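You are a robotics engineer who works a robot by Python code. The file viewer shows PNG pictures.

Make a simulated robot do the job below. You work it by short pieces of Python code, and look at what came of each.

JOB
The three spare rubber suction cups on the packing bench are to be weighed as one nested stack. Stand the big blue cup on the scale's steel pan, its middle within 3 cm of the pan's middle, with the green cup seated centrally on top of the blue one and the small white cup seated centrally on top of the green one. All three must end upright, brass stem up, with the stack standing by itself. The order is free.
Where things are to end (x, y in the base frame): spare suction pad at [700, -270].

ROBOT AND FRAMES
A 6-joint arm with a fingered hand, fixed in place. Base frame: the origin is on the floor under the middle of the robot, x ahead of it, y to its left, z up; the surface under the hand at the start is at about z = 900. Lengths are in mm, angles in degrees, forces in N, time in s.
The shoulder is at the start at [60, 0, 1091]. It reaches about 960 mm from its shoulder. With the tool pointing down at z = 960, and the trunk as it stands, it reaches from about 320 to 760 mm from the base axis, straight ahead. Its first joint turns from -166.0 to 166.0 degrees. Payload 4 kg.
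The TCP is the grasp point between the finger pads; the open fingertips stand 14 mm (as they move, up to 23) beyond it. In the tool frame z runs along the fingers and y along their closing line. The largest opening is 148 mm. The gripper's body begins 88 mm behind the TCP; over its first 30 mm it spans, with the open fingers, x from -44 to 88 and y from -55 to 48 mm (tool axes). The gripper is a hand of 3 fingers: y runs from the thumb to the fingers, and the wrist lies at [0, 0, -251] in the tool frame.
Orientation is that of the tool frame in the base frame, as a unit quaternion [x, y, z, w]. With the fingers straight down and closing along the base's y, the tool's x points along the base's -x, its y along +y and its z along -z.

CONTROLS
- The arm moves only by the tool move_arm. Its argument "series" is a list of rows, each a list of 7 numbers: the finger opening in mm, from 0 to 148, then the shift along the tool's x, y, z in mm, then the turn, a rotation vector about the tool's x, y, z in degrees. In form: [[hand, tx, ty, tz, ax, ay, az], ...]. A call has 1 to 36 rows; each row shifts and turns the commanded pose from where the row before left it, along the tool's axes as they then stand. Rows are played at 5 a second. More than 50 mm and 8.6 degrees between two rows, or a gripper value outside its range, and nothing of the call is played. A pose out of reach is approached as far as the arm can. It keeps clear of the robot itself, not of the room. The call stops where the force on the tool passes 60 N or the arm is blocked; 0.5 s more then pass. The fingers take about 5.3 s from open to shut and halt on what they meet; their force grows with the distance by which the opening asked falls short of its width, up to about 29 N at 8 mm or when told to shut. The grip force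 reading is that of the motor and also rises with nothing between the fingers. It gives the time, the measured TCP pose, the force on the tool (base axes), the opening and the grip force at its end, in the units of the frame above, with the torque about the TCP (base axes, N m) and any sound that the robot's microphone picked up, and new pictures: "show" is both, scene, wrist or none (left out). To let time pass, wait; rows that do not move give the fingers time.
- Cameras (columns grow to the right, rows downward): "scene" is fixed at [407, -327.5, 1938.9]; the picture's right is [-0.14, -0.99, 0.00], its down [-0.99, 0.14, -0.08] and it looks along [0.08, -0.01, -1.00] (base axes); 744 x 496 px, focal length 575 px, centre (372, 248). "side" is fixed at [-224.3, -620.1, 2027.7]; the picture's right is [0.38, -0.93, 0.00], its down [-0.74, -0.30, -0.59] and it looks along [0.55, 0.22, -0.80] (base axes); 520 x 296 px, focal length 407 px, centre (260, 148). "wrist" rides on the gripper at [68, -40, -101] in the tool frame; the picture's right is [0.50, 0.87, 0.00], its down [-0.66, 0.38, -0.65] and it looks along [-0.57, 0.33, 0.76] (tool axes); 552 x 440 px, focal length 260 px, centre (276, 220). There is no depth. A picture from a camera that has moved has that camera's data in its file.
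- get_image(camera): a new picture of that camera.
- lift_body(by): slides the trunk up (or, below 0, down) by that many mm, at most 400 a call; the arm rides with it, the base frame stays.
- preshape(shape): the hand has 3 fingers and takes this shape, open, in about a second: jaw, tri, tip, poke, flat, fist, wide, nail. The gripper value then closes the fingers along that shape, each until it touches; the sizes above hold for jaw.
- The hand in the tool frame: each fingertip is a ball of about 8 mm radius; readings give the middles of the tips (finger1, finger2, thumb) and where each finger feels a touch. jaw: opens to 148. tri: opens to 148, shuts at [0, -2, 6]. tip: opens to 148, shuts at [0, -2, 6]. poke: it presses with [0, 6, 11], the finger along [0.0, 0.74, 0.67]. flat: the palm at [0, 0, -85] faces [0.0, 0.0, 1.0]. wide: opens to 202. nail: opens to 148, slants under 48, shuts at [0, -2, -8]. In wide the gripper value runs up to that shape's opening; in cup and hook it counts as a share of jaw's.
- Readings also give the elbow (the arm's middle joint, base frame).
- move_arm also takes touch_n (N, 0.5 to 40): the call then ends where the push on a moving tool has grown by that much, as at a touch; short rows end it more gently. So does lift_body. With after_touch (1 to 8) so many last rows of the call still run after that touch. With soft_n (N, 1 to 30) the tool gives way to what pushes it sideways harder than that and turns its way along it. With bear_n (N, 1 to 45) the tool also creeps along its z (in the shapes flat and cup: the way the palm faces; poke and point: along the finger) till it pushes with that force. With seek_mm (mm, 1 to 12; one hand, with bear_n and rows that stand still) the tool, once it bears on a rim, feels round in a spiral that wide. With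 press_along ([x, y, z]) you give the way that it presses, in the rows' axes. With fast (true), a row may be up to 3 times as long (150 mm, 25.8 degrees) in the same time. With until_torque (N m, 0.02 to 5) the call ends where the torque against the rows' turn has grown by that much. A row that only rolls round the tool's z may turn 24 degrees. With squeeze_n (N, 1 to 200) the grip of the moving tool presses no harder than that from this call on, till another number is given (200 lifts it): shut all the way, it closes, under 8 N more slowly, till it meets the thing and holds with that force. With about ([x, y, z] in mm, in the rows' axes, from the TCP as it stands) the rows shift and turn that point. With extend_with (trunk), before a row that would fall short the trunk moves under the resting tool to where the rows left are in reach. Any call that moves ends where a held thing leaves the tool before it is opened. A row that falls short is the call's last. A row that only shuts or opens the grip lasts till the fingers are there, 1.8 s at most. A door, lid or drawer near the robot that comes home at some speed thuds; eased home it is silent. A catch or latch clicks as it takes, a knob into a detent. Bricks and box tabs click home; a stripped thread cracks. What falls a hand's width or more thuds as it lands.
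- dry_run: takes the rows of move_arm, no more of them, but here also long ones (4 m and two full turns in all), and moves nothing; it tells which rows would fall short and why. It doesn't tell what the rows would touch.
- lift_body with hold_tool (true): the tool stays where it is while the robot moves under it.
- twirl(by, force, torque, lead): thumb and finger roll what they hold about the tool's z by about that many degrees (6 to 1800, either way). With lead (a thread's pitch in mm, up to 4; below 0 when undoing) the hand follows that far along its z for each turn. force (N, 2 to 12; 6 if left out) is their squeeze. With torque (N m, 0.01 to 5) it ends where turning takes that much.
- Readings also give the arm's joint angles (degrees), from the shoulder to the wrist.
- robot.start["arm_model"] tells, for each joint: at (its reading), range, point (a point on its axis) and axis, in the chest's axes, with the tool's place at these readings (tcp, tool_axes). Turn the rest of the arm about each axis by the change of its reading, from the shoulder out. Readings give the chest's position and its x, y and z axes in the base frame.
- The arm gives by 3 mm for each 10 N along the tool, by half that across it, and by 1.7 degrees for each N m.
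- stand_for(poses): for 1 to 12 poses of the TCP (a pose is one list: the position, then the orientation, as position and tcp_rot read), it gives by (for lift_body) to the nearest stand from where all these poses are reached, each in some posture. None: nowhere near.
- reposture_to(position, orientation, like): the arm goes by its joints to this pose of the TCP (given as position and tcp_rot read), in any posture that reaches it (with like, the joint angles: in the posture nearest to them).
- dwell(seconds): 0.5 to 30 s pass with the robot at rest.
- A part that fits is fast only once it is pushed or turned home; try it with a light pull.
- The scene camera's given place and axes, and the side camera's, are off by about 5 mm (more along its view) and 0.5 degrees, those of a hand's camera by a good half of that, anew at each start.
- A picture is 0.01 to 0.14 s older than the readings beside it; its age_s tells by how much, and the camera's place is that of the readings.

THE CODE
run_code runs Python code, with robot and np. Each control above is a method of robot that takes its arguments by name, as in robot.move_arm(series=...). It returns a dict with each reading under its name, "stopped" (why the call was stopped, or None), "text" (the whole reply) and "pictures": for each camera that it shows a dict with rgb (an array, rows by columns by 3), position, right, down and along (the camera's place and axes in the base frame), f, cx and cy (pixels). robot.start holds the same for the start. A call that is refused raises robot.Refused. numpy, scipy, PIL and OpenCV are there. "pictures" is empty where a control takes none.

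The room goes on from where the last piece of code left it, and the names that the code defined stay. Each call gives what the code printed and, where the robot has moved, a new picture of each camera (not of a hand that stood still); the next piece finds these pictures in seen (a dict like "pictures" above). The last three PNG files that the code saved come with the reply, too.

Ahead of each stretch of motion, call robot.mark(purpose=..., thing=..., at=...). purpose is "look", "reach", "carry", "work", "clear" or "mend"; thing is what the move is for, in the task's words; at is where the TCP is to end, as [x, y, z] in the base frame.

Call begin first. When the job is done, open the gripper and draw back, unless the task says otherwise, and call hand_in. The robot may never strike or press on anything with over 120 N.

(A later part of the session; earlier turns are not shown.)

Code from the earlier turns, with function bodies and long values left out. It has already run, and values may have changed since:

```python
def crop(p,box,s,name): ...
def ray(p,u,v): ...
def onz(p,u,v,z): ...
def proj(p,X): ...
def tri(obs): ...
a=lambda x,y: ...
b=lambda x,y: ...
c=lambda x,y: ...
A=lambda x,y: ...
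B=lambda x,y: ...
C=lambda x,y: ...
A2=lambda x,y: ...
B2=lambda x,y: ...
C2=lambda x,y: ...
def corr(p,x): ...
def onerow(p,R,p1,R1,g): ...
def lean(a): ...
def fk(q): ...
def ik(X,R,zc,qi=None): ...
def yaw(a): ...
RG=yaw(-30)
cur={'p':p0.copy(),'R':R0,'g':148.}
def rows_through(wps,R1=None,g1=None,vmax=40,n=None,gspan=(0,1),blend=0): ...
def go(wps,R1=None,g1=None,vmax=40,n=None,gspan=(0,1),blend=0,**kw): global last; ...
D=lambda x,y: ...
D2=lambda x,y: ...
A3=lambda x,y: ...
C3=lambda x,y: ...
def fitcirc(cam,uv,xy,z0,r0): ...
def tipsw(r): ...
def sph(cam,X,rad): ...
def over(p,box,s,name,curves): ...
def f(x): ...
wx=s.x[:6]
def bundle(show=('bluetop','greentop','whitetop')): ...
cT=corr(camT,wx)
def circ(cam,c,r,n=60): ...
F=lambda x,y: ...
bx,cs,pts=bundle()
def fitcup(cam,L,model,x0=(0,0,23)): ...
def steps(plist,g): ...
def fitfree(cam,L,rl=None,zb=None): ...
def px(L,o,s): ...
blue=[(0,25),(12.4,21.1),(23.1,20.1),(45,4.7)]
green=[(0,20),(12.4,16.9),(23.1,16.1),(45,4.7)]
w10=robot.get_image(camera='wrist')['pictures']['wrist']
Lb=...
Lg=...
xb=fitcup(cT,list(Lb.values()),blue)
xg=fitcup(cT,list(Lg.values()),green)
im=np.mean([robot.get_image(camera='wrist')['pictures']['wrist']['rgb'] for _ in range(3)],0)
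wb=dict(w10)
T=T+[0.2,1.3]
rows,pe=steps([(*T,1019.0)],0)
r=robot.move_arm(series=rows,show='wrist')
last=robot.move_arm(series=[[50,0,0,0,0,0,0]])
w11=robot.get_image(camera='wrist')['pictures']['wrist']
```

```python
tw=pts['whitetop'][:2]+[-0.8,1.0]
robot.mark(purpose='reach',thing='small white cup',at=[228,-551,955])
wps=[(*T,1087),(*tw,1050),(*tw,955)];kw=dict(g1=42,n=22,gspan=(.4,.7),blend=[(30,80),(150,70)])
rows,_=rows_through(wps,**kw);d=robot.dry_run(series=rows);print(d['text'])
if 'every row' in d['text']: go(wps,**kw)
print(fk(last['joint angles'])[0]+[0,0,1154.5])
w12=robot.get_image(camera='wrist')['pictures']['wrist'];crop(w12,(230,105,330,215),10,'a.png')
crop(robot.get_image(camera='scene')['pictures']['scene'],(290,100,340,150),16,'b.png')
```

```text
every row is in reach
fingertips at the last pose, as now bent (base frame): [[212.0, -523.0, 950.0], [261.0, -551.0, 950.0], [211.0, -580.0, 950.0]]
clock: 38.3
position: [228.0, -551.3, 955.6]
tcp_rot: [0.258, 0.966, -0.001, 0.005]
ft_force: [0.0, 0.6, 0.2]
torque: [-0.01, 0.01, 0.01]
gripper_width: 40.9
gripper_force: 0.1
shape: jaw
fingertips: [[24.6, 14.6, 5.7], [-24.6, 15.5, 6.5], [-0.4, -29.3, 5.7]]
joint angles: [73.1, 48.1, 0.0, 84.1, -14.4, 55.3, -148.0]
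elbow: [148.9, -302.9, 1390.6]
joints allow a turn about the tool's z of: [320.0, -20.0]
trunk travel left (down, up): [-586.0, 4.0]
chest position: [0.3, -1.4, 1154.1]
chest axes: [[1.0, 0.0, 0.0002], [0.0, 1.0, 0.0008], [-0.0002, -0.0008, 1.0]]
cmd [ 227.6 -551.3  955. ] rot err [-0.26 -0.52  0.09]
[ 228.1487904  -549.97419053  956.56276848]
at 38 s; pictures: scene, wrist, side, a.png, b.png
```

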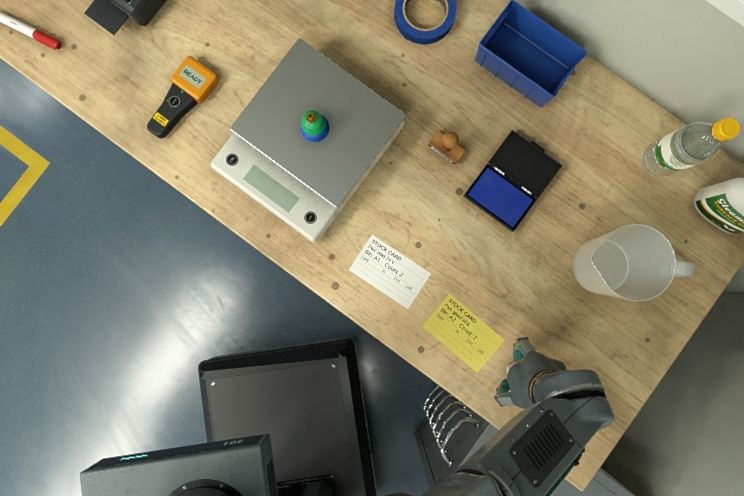

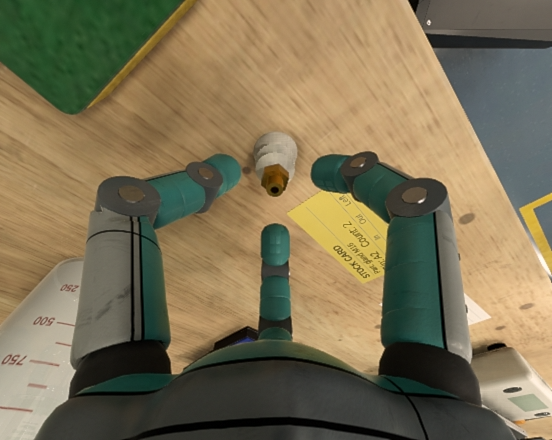

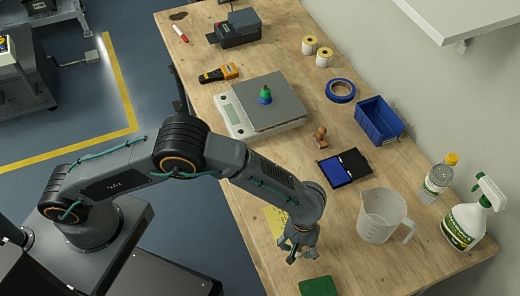

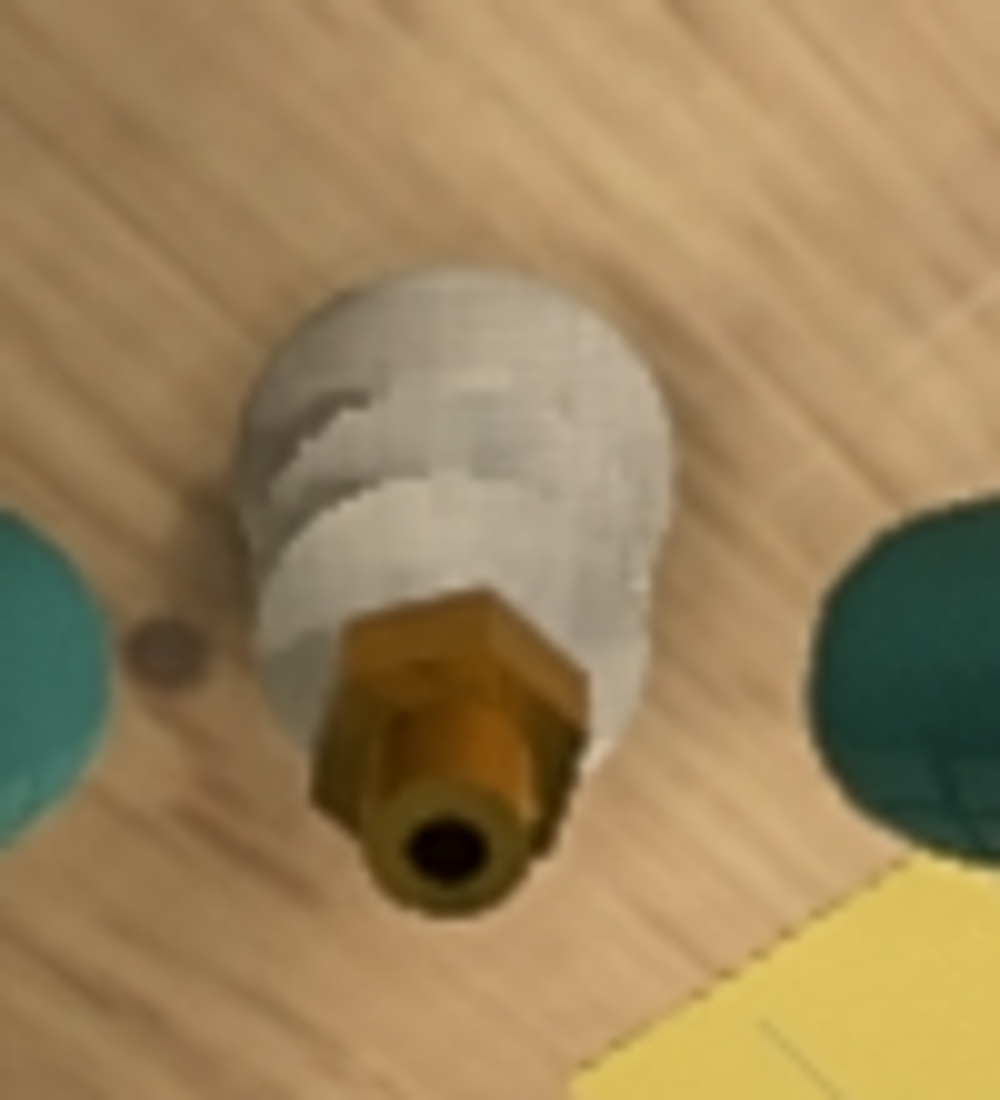

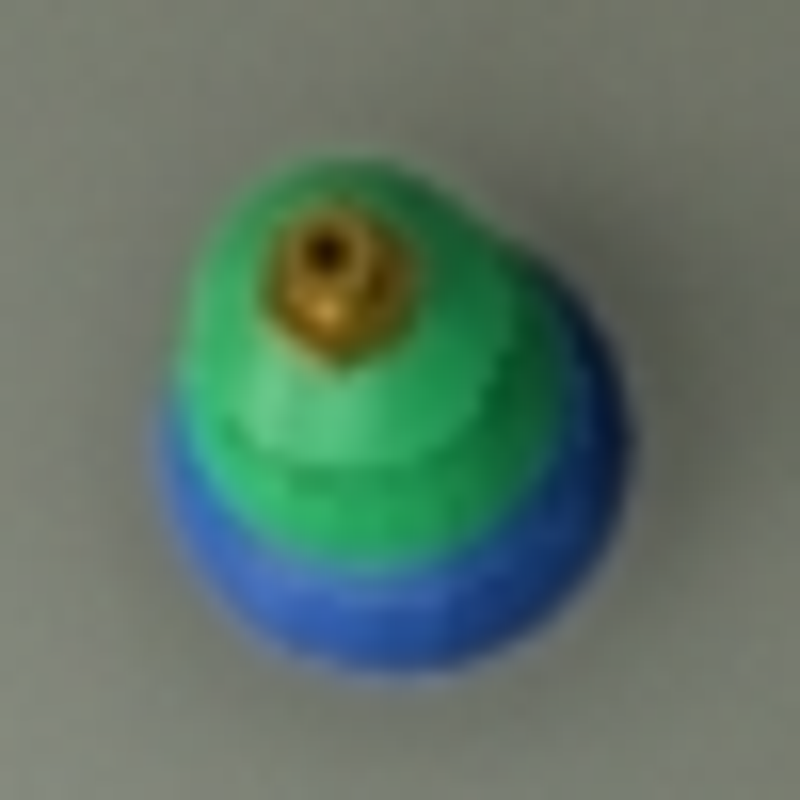

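```python
Lw=px(dict(lip=[(455,262),(236,470),(676,470),(300,325),(612,325),(245,540),(665,540)],mid=[(455,388),(305,440),(345,408),(272,495)],top=[(452,473),(255,650),(648,650),(310,522),(265,590),(300,765),(600,765)],stem=[(359,849),(537,849),(448,782),(448,918)]),(230,105),10)
fitfree(cT,Lw,rl=15)
white=[(0,15),(12.4,12.7),(23.1,12.1),(45,4.7)]
xw=fitcup(cT,list(Lw.values()),white);off=RG.apply([*xw[:2],0])[:2];print(off)
assert np.linalg.norm(off)<3 and abs(xw[2]-57)<3
t3=np.r_[cur['p'][:2]+off,921.5]
robot.mark(purpose='reach',thing='small white cup',at=[round(v) for v in t3])
rows,end=rows_through([t3],None,36,n=5)
last=robot.move_arm(series=rows+[[36,0,0,0,0,0,0]]+[[0,0,0,0,0,0,0]]*2,squeeze_n=8);cur.update(end);cur['g']=0
print(last['text']);print(fk(last['joint angles'])[0]+[0,0,1154.5])
w13=robot.get_image(camera='wrist')['pictures']['wrist'];crop(w13,(215,110,335,255),7,'a.png')
```

```text
xy tool [ 0.37 -0.6 ] base [-0.62 -0.33] depth 55.4 {'lip': (0.0, 15.0), 'mid': (12.6, 12.6), 'top': (23.4, 12.1), 'stem': (44.3, 4.7)} rms 0.18
[ 0.  -0.4 56.3] rms 0.23 sig [0.2 0.1 0.5]
[-0.19011803 -0.32208582]
clock: 41.3
position: [228.2, -551.1, 922.2]
tcp_rot: [0.258, 0.966, -0.001, 0.005]
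ft_force: [0.2, 0.4, -0.6]
mean force: [-0.23, 0.02, 0.17]
torque: [0.01, -0.01, 0.04]
gripper_width: 20.4
gripper_force: 5.9
shape: jaw
fingertips: [[15.0, 10.0, 6.6], [-14.9, 9.4, 5.8], [0.0, -17.6, 5.8]]
touch: [[10.7, 7.6, 6.9], [-11.2, 6.2, 6.9], [-0.3, -13.5, 7.7]]
joint angles: [73.1, 51.2, 0.0, 84.5, -13.1, 51.1, -146.8]
elbow: [155.7, -315.0, 1372.0]
joints allow a turn about the tool's z of: [320.0, -20.0]
trunk travel left (down, up): [-586.0, 4.0]
chest position: [0.3, -1.4, 1154.1]
chest axes: [[1.0, 0.0, 0.0001], [0.0, 1.0, 0.0009], [-0.0001, -0.0009, 1.0]]
[ 228.4976342  -550.64247648  923.77385179]
at 41 s; pictures: scene, wrist, side, a.png
```

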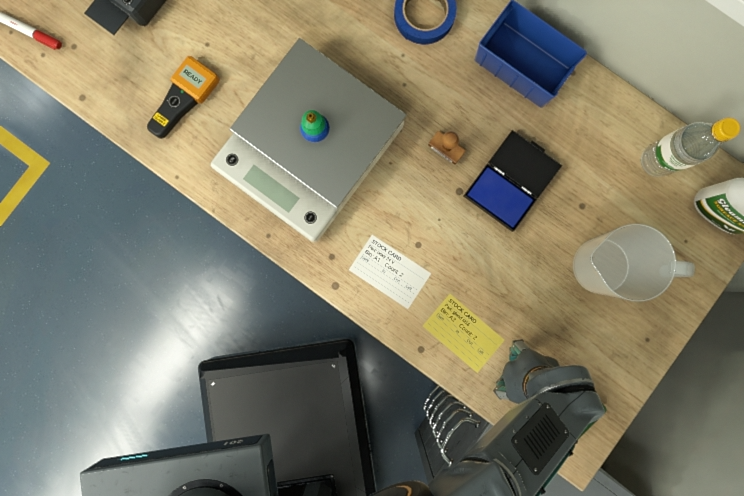

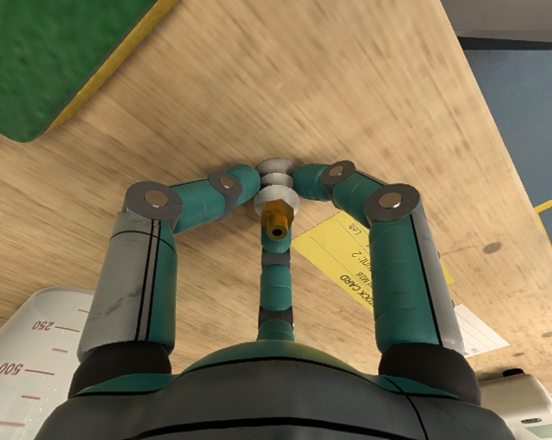

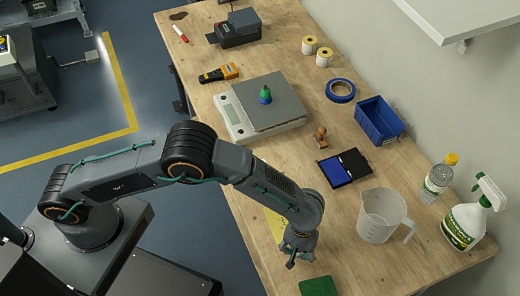

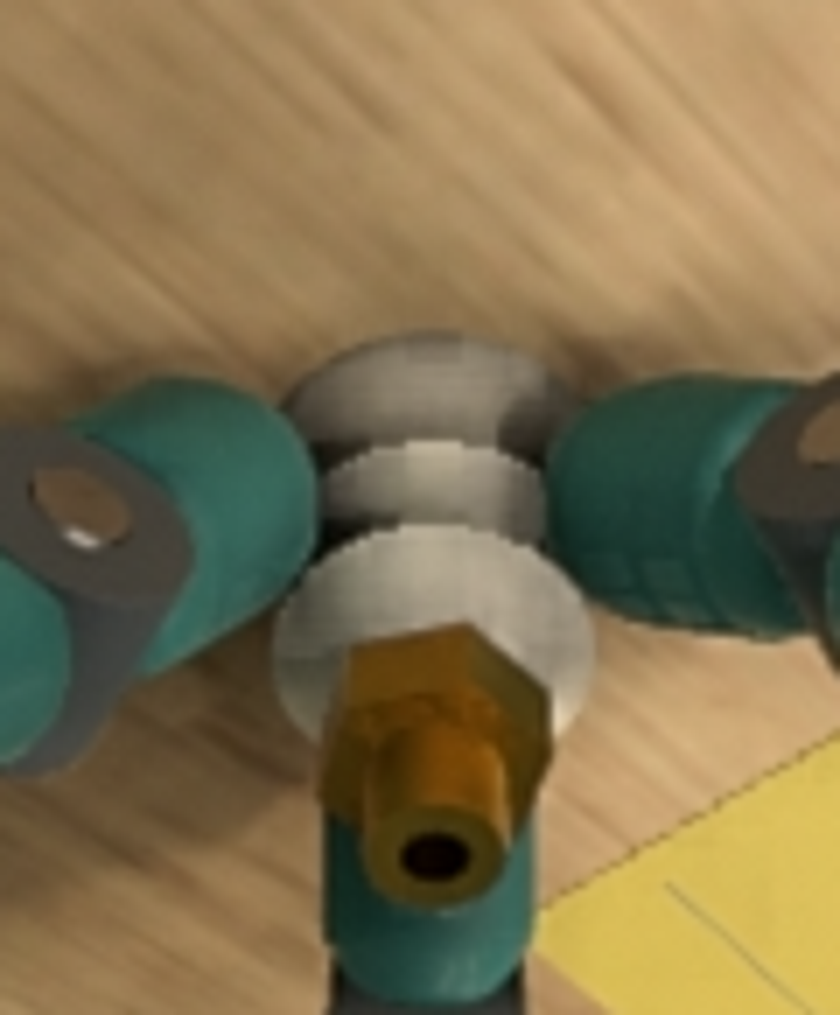

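```python
robot.mark(purpose='carry',thing='small white cup',at=[689,-268,1046])
x,y,z=cur['p']
T=T+[0.2,-0.4]
wps=[(x,y,1088),(*T,1099),(*T,1075)];kw=dict(n=24,blend=[(130,170),(80,22)])
rows,_=rows_through(wps,**kw);d=robot.dry_run(series=rows);print(d['text'])
if 'every row' in d['text']: go(wps,**kw)
print(fk(last['joint angles'])[0]+[0,0,1154.5])
w14=robot.get_image(camera='wrist')['pictures']['wrist'];crop(w14,(225,80,325,255),7,'a.png')
```

```text
every row is in reach
fingertips at the last pose, as now bent (base frame): [[681.0, -251.0, 1069.0], [707.0, -268.0, 1069.0], [681.0, -284.0, 1069.0]]
clock: 47.4
position: [690.4, -268.7, 1074.9]
tcp_rot: [0.258, 0.966, -0.001, 0.004]
ft_force: [0.3, -0.1, 0.2]
torque: [0.02, 0.01, -0.01]
gripper_width: 21.4
gripper_force: 5.5
shape: jaw
fingertips: [[15.9, 9.0, 5.6], [-14.9, 9.4, 5.8], [0.1, -19.2, 5.8]]
touch: [[12.3, 5.9, 6.7], [-11.3, 5.1, 5.6], [-0.6, -11.6, 7.0]]
joint angles: [23.0, 64.0, 0.0, 26.6, -34.7, 108.0, -117.5]
elbow: [400.0, -142.3, 1292.6]
joints allow a turn about the tool's z of: [290.0, -50.0]
trunk travel left (down, up): [-586.0, 4.0]
chest position: [1.9, 0.9, 1153.7]
chest axes: [[1.0, 0.0, -0.0009], [0.0, 1.0, 0.0002], [0.0009, -0.0002, 1.0]]
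cmd [ 689.2 -268.6 1075. ] rot err [-0.23 -0.41  0.09]
[ 688.62809408 -267.53877999 1076.71880925]
at 47 s; pictures: scene, wrist, side, a.png
```

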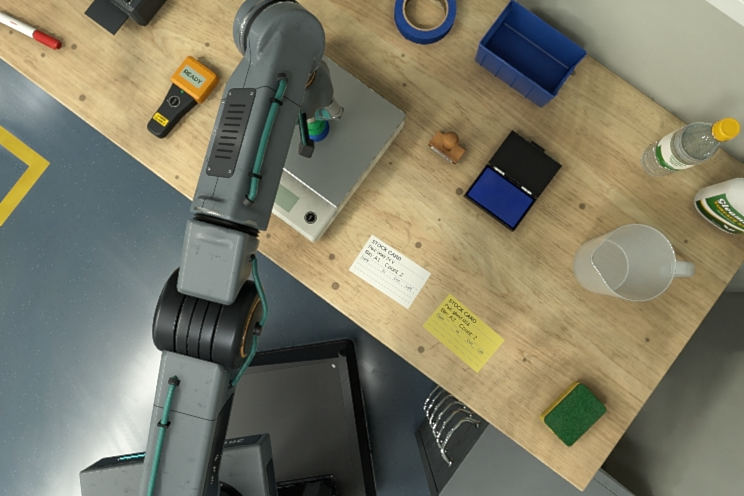

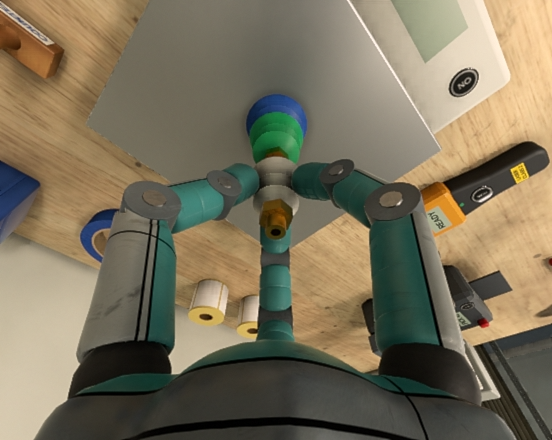

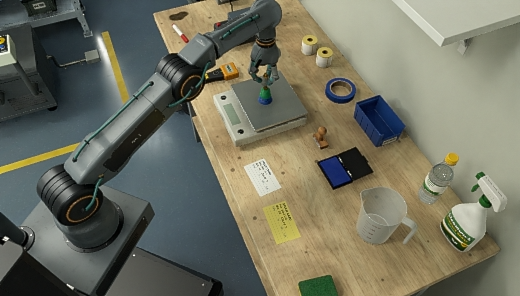

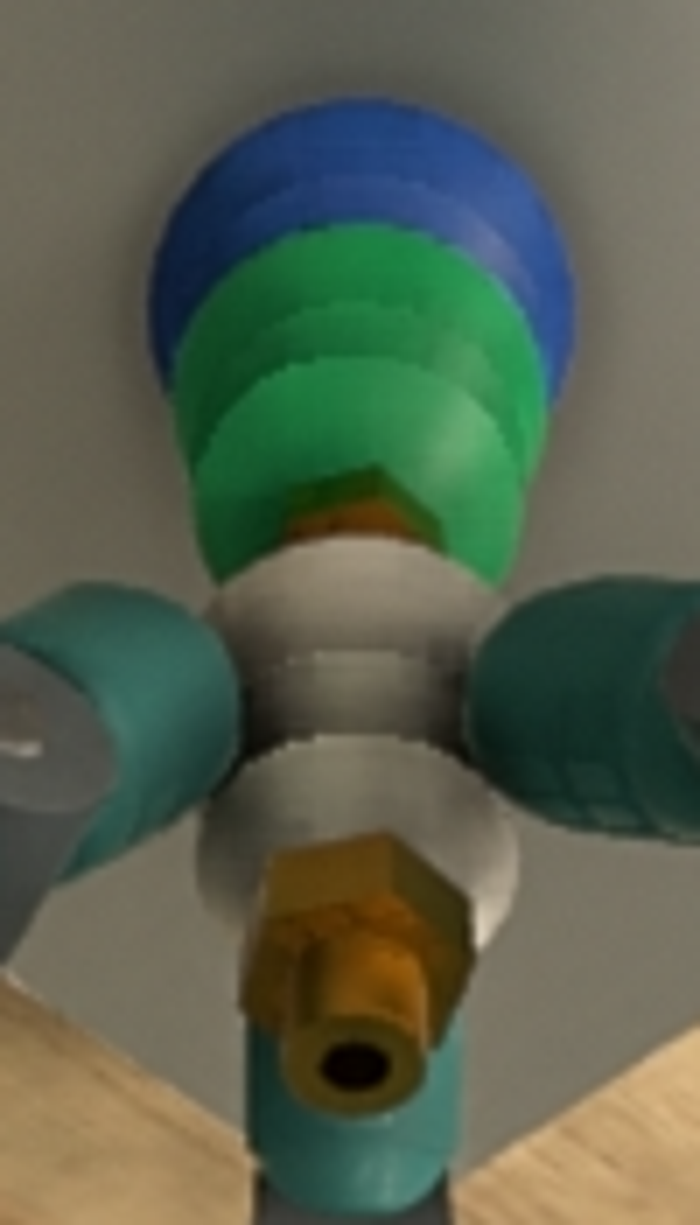

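```python
Lg=px(dict(lip=[(361,222),(172,395),(550,395),(225,280),(497,280),(182,460),(541,460)],mid=[(361,301)],top=[(360,356),(192,505),(527,505),(240,400),(480,400),(215,580),(505,580)]),(225,80),7)
Lw=px(dict(lip=[(360,534),(210,600),(508,600),(270,557),(450,557)],mid=[(358,649)],top=[(358,734),(196,865),(519,865),(240,772),(475,772),(235,945),(482,945)],stem=[(283,1066),(427,1066),(355,1016),(355,1118)]),(225,80),7)
xg=fitcup(cT,list(Lg.values()),green);print(RG.apply([*xg[:2],0]).round(2))
xw=fitcup(cT,list(Lw.values()),white);print(RG.apply([*xw[:2],0]).round(2))
assert np.linalg.norm(xg[:2]-xw[:2])<3
T=T+[0,0.4]
robot.mark(purpose='carry',thing='small white cup',at=[689,-268,1046])
rows,pe=steps([(*T,1071),(*T,1067)]+[(*T,1067-2*k) for k in range(1,15)],0)
last=robot.move_arm(series=rows,touch_n=1.8);print(last['text'])
print(fk(last['joint angles'])[0]+[0,0,1154.5])
w15=robot.get_image(camera='wrist')['pictures']['wrist'];crop(w15,(225,80,325,255),7,'a.png')
crop(robot.get_image(camera='side')['pictures']['side'],(240,62,290,112),16,'b.png')
```

```text
[ 0.4  0.3 78.4] rms 0.13 sig [0.2 0.1 0.6]
[-0.18  0.5   0.  ]
[-0.6  0.6 23.7] rms 0.23 sig [0.2 0.1 0.3]
[0.84 0.17 0.  ]
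clock: 51.1
position: [690.3, -268.8, 1046.6]
tcp_rot: [0.258, 0.966, -0.001, 0.004]
ft_force: [0.5, 0.3, 1.6]
torque: [0.01, 0.03, -0.03]
gripper_width: 21.8
gripper_force: 5.7
shape: jaw
fingertips: [[15.9, 9.0, 5.6], [-14.9, 9.4, 5.8], [0.1, -19.2, 5.8]]
touch: [[11.6, 6.2, 6.2], [-11.6, 5.2, 6.4], [0.3, -13.7, 6.9]]
joint angles: [23.0, 63.5, 0.0, 33.2, -30.8, 99.6, -113.6]
elbow: [398.5, -144.7, 1296.2]
joints allow a turn about the tool's z of: [280.0, -50.0]
trunk travel left (down, up): [-586.0, 4.0]
chest position: [1.9, 1.0, 1153.7]
chest axes: [[1.0, 0.0, -0.0009], [0.0, 1.0, 0.0002], [0.0009, -0.0002, 1.0]]
stopped in row 16: the force on the tool changed by as much as was asked; the commanded pose now lies on the row's line, as far along as the tool got
[ 689.32149617 -267.94181363 1046.56350841]
at 51 s; pictures: scene, wrist, side, a.png, b.png
```

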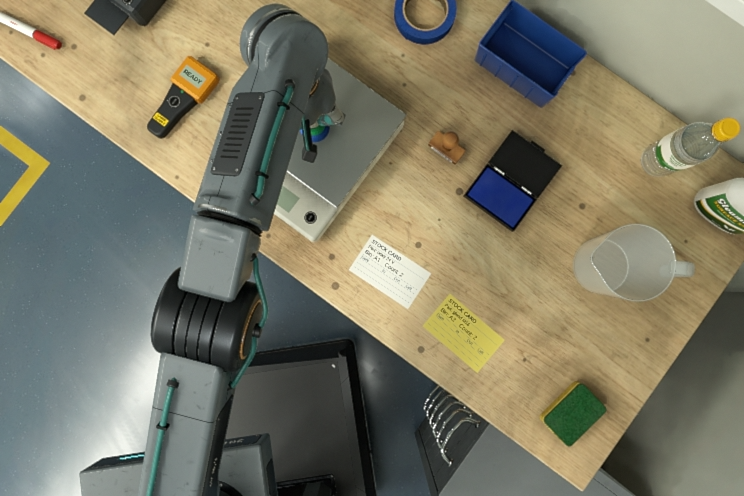

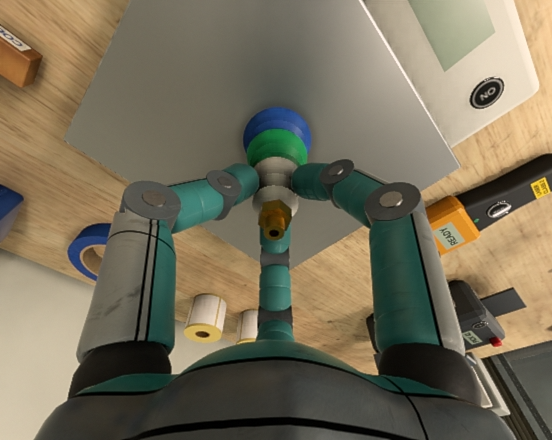

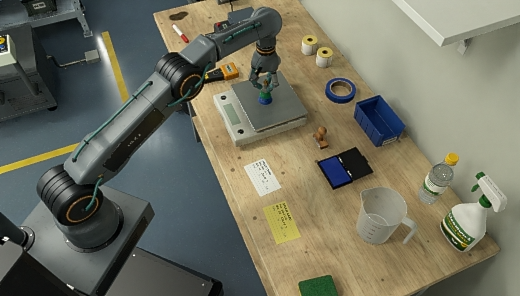

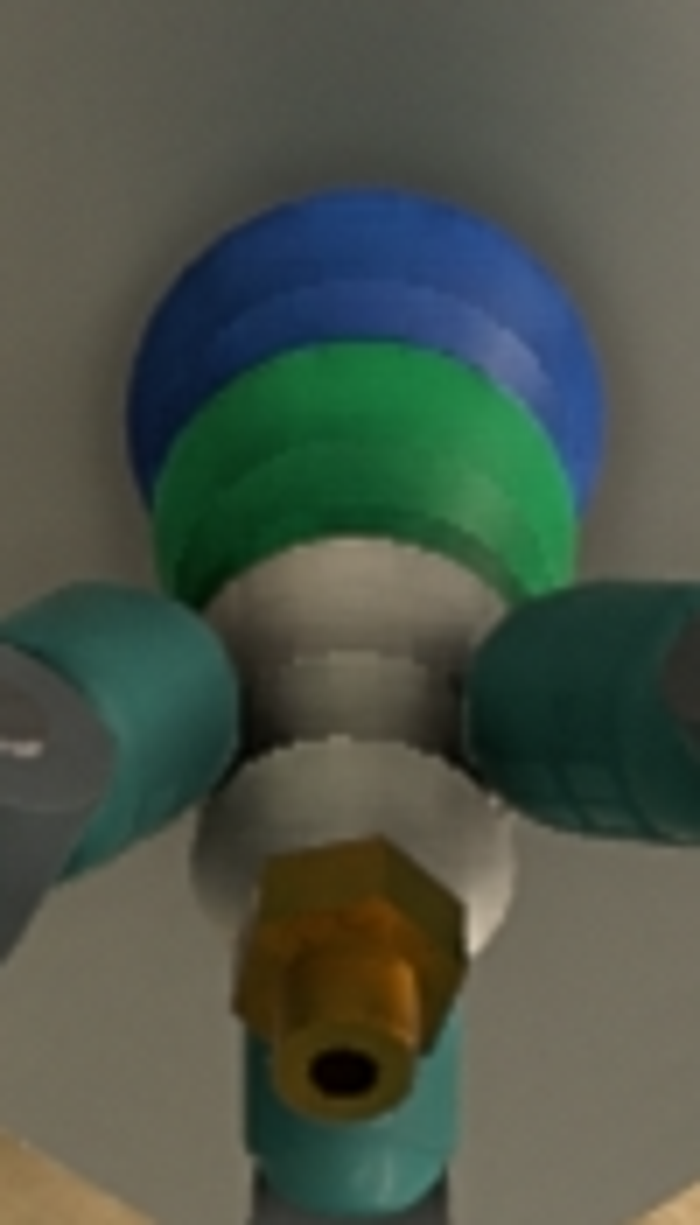

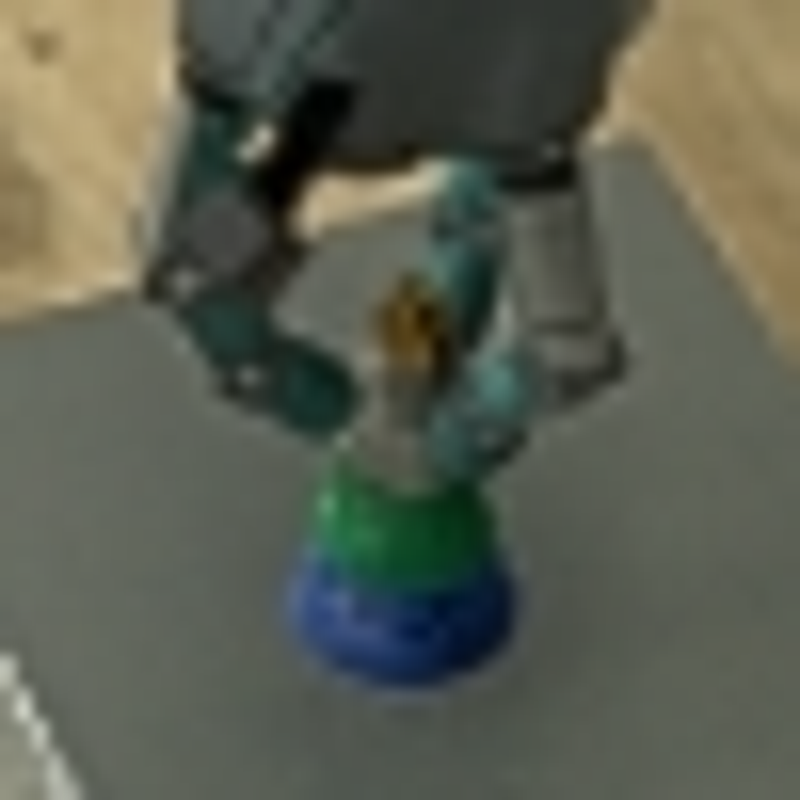

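```python
cur['p']=np.array([*T,1045.5])
robot.mark(purpose='clear',thing='small white cup',at=[689,-268,1046])
last=robot.move_arm(series=[[50,0,0,0,0,0,0]]);cur['g']=50;print(last['text'])
w16=robot.get_image(camera='wrist')['pictures']['wrist'];crop(w16,(225,80,325,255),7,'a.png')
```

```text
clock: 52.2
position: [690.4, -268.9, 1046.1]
tcp_rot: [0.258, 0.966, -0.001, 0.004]
ft_force: [0.0, -0.4, 0.0]
mean force: [0.01, -0.06, 0.81]
torque: [-0.01, -0.02, -0.01]
gripper_width: 49.5
gripper_force: 0.1
shape: jaw
fingertips: [[29.7, 16.0, 5.4], [-27.9, 15.8, 6.6], [0.1, -33.4, 6.2]]
joint angles: [23.0, 63.5, 0.0, 33.3, -30.8, 99.6, -113.6]
elbow: [398.5, -144.7, 1296.2]
joints allow a turn about the tool's z of: [280.0, -50.0]
trunk travel left (down, up): [-586.0, 4.0]
chest position: [2.0, 1.0, 1153.7]
chest axes: [[1.0, 0.0, -0.0009], [0.0, 1.0, 0.0002], [0.0009, -0.0002, 1.0]]
at 52 s; pictures: scene, wrist, side, a.png
```

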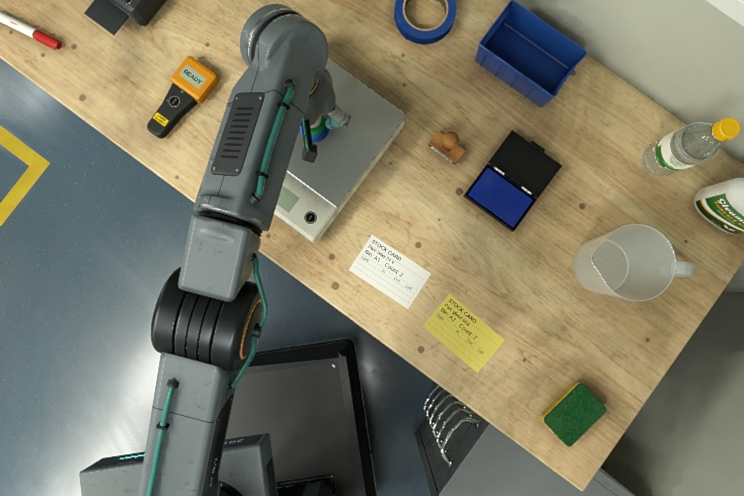

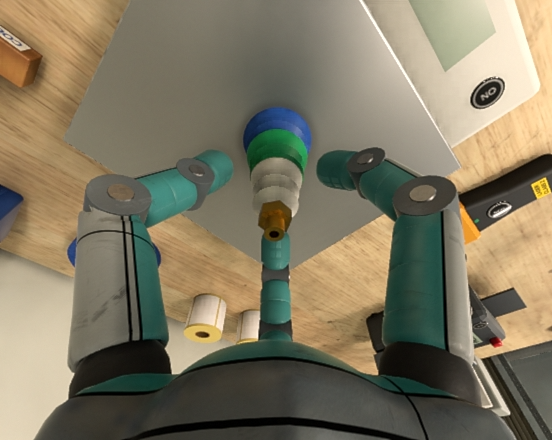

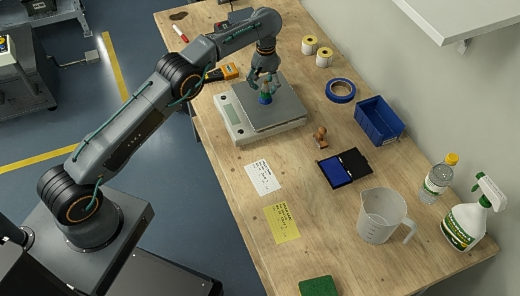

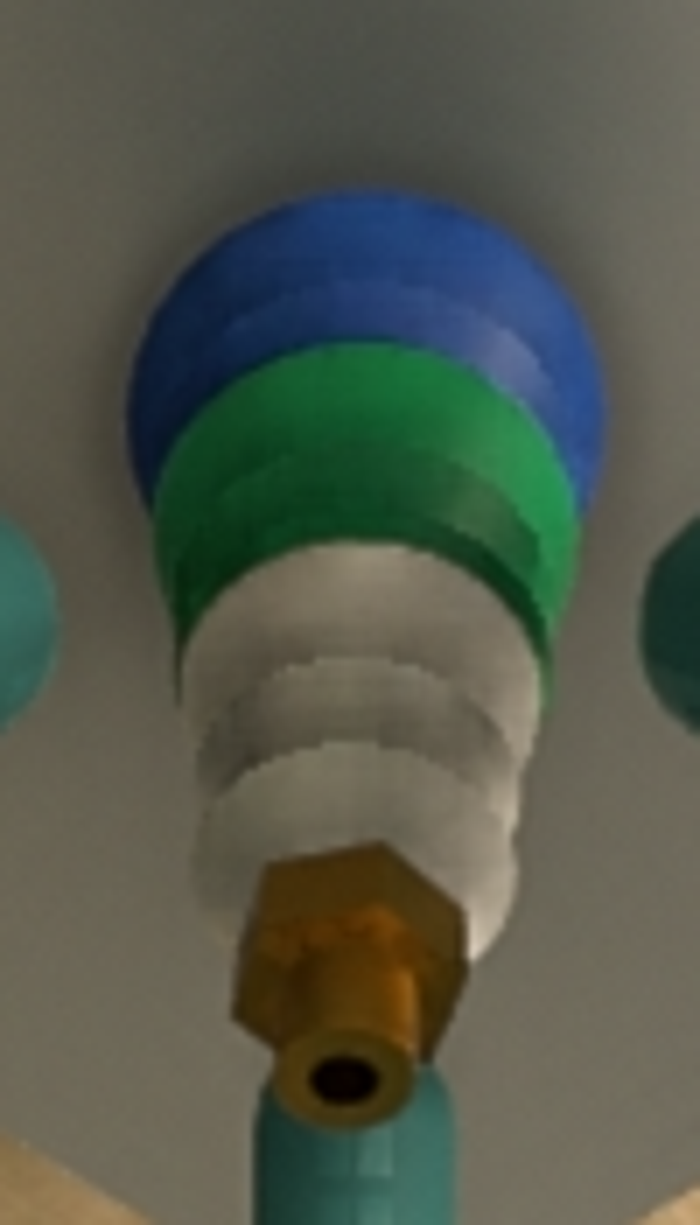

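```python
robot.mark(purpose='clear',thing='nested stack of suction cups',at=[490,-310,1170])
wps=[(*T,1103),(490,-310,1170)];kw=dict(g1=100,n=12,gspan=(0,.8),blend=[(18,40)])
rows,_=rows_through(wps,**kw);d=robot.dry_run(series=rows);print(d['text'])
if 'every row' in d['text']: go(wps,**kw)
s2=robot.get_image(camera='scene')['pictures']['scene'];d2=robot.get_image(camera='side')['pictures']['side'];w17=robot.get_image(camera='wrist')['pictures']['wrist']
crop(s2,(290,97,340,147),16,'a.png');crop(d2,(240,62,290,112),16,'b.png')
u,v=proj(corr(w17,wx),[*T,1020]).astype(int);crop(w17,(u-45,v-50,u+45,v+50),9,'c.png')
```

```text
every row is in reach
fingertips at the last pose, as now bent (base frame): [[474.0, -281.0, 1163.0], [523.0, -309.0, 1163.0], [474.0, -338.0, 1163.0]]
clock: 55.6
position: [490.2, -308.7, 1169.6]
tcp_rot: [0.258, 0.966, -0.001, 0.004]
ft_force: [-0.5, -0.3, -0.4]
torque: [0.04, -0.02, 0.0]
gripper_width: 98.1
gripper_force: 0.1
shape: jaw
fingertips: [[50.0, 28.8, 5.6], [-50.7, 29.0, 6.1], [0.1, -58.2, 5.7]]
joint angles: [35.7, 28.4, 0.0, 79.5, -24.7, 85.0, -120.3]
elbow: [237.8, -127.0, 1480.0]
joints allow a turn about the tool's z of: [290.0, -50.0]
trunk travel left (down, up): [-586.0, 4.0]
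chest position: [-1.0, -0.6, 1154.0]
chest axes: [[1.0, 0.0, -0.0003], [0.0, 1.0, 0.0002], [0.0003, -0.0002, 1.0]]
cmd [ 490. -310. 1170.] rot err [-0.23 -0.41  0.09]
at 56 s; pictures: scene, wrist, side, a.png, b.png, c.png
```

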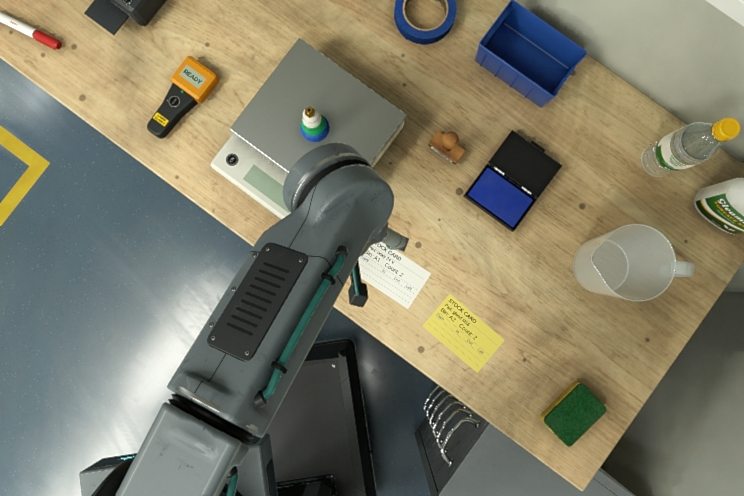

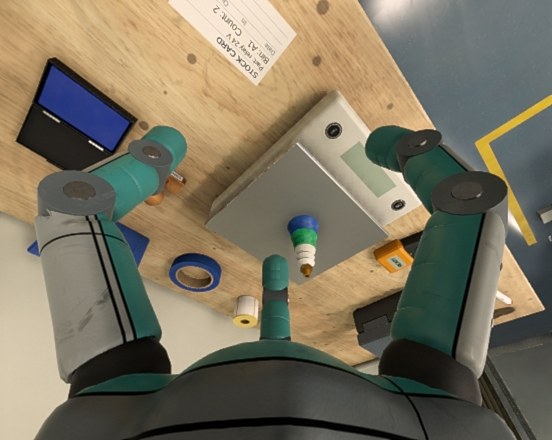

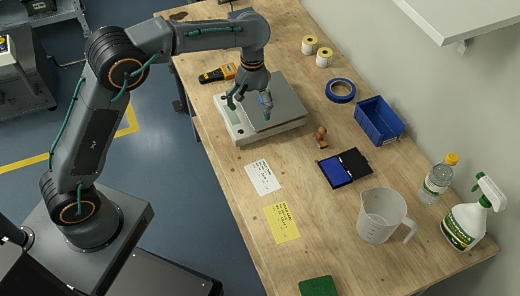

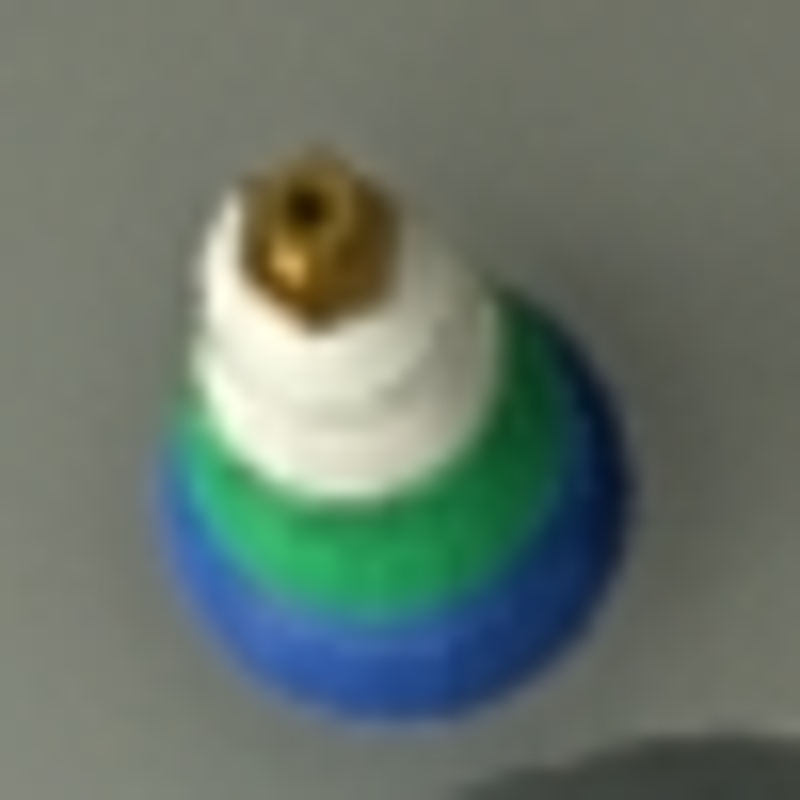

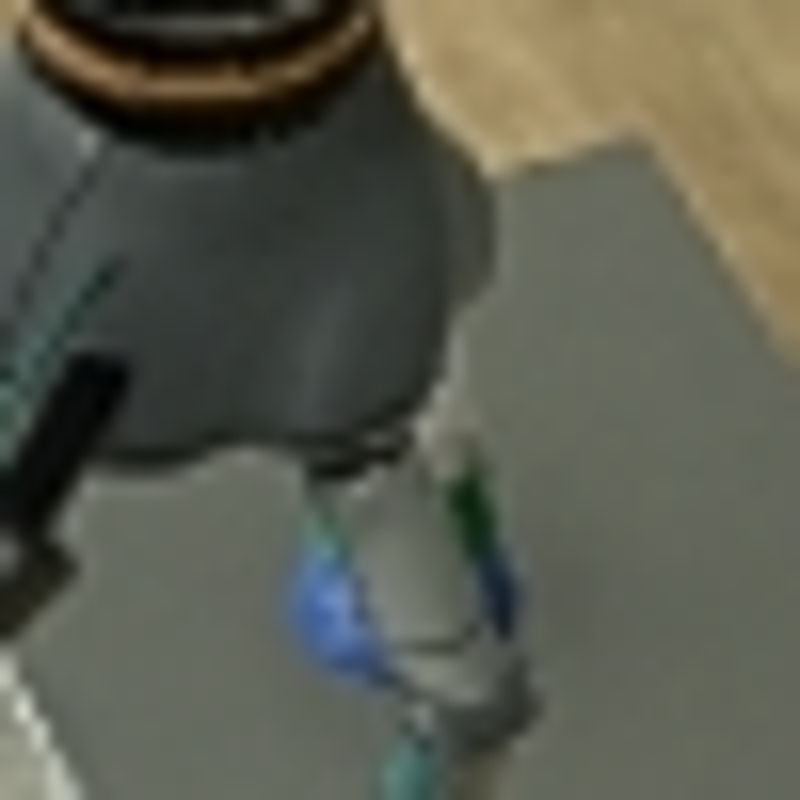

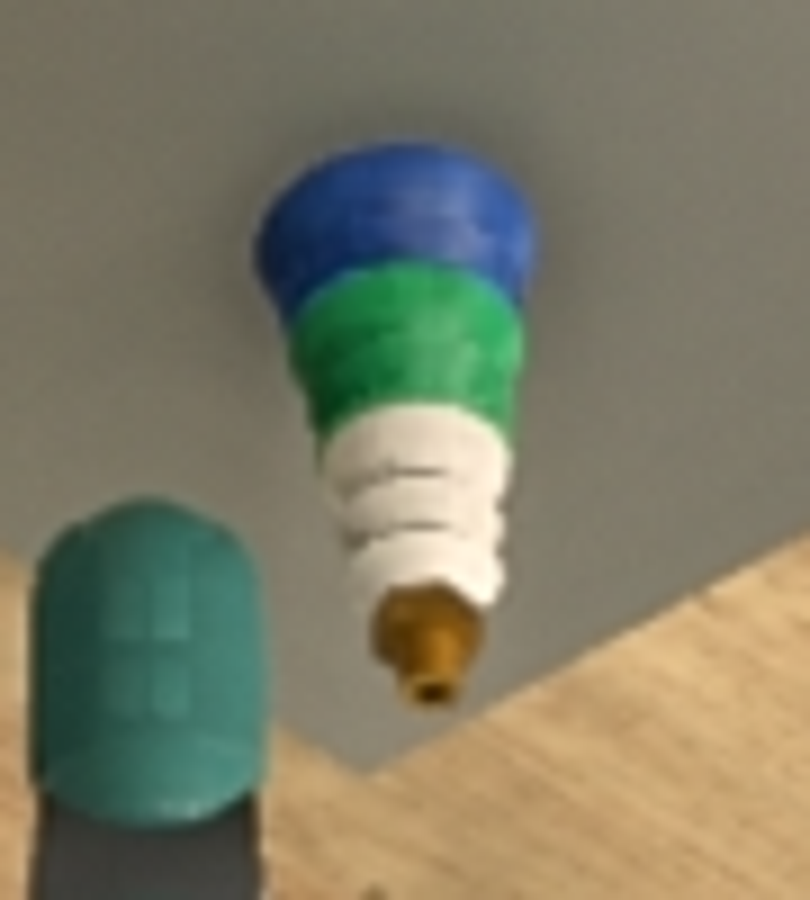

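```python
c_=cs['sc'];pc=np.mean([pts['p_%d'%i] for i in (1,2,3,4)],0)
for n,(x,y),z in [('blue lip',(397,494),970.6),('green lip',(374,437),996),('white lip',(352,362),1022),('white stem',(307,208),1067)]:
    X=onz(c_,290+x/16,97+y/16,z);print(n,X.round(1),'from pan middle',np.linalg.norm(X[:2]-pc[:2]).round(1))
```

```text
blue lip [ 691.8 -265.5  970.6] from pan middle 12.5
green lip [ 690.6 -265.6  996. ] from pan middle 13.5
white lip [ 690.6 -266.1 1022. ] from pan middle 13.1
white stem [ 692.1 -266.9 1067. ] from pan middle 11.4
at 56 s; pictures: none, as the robot has not moved
```

Request:
hand_in()

```text
Handed in.
```

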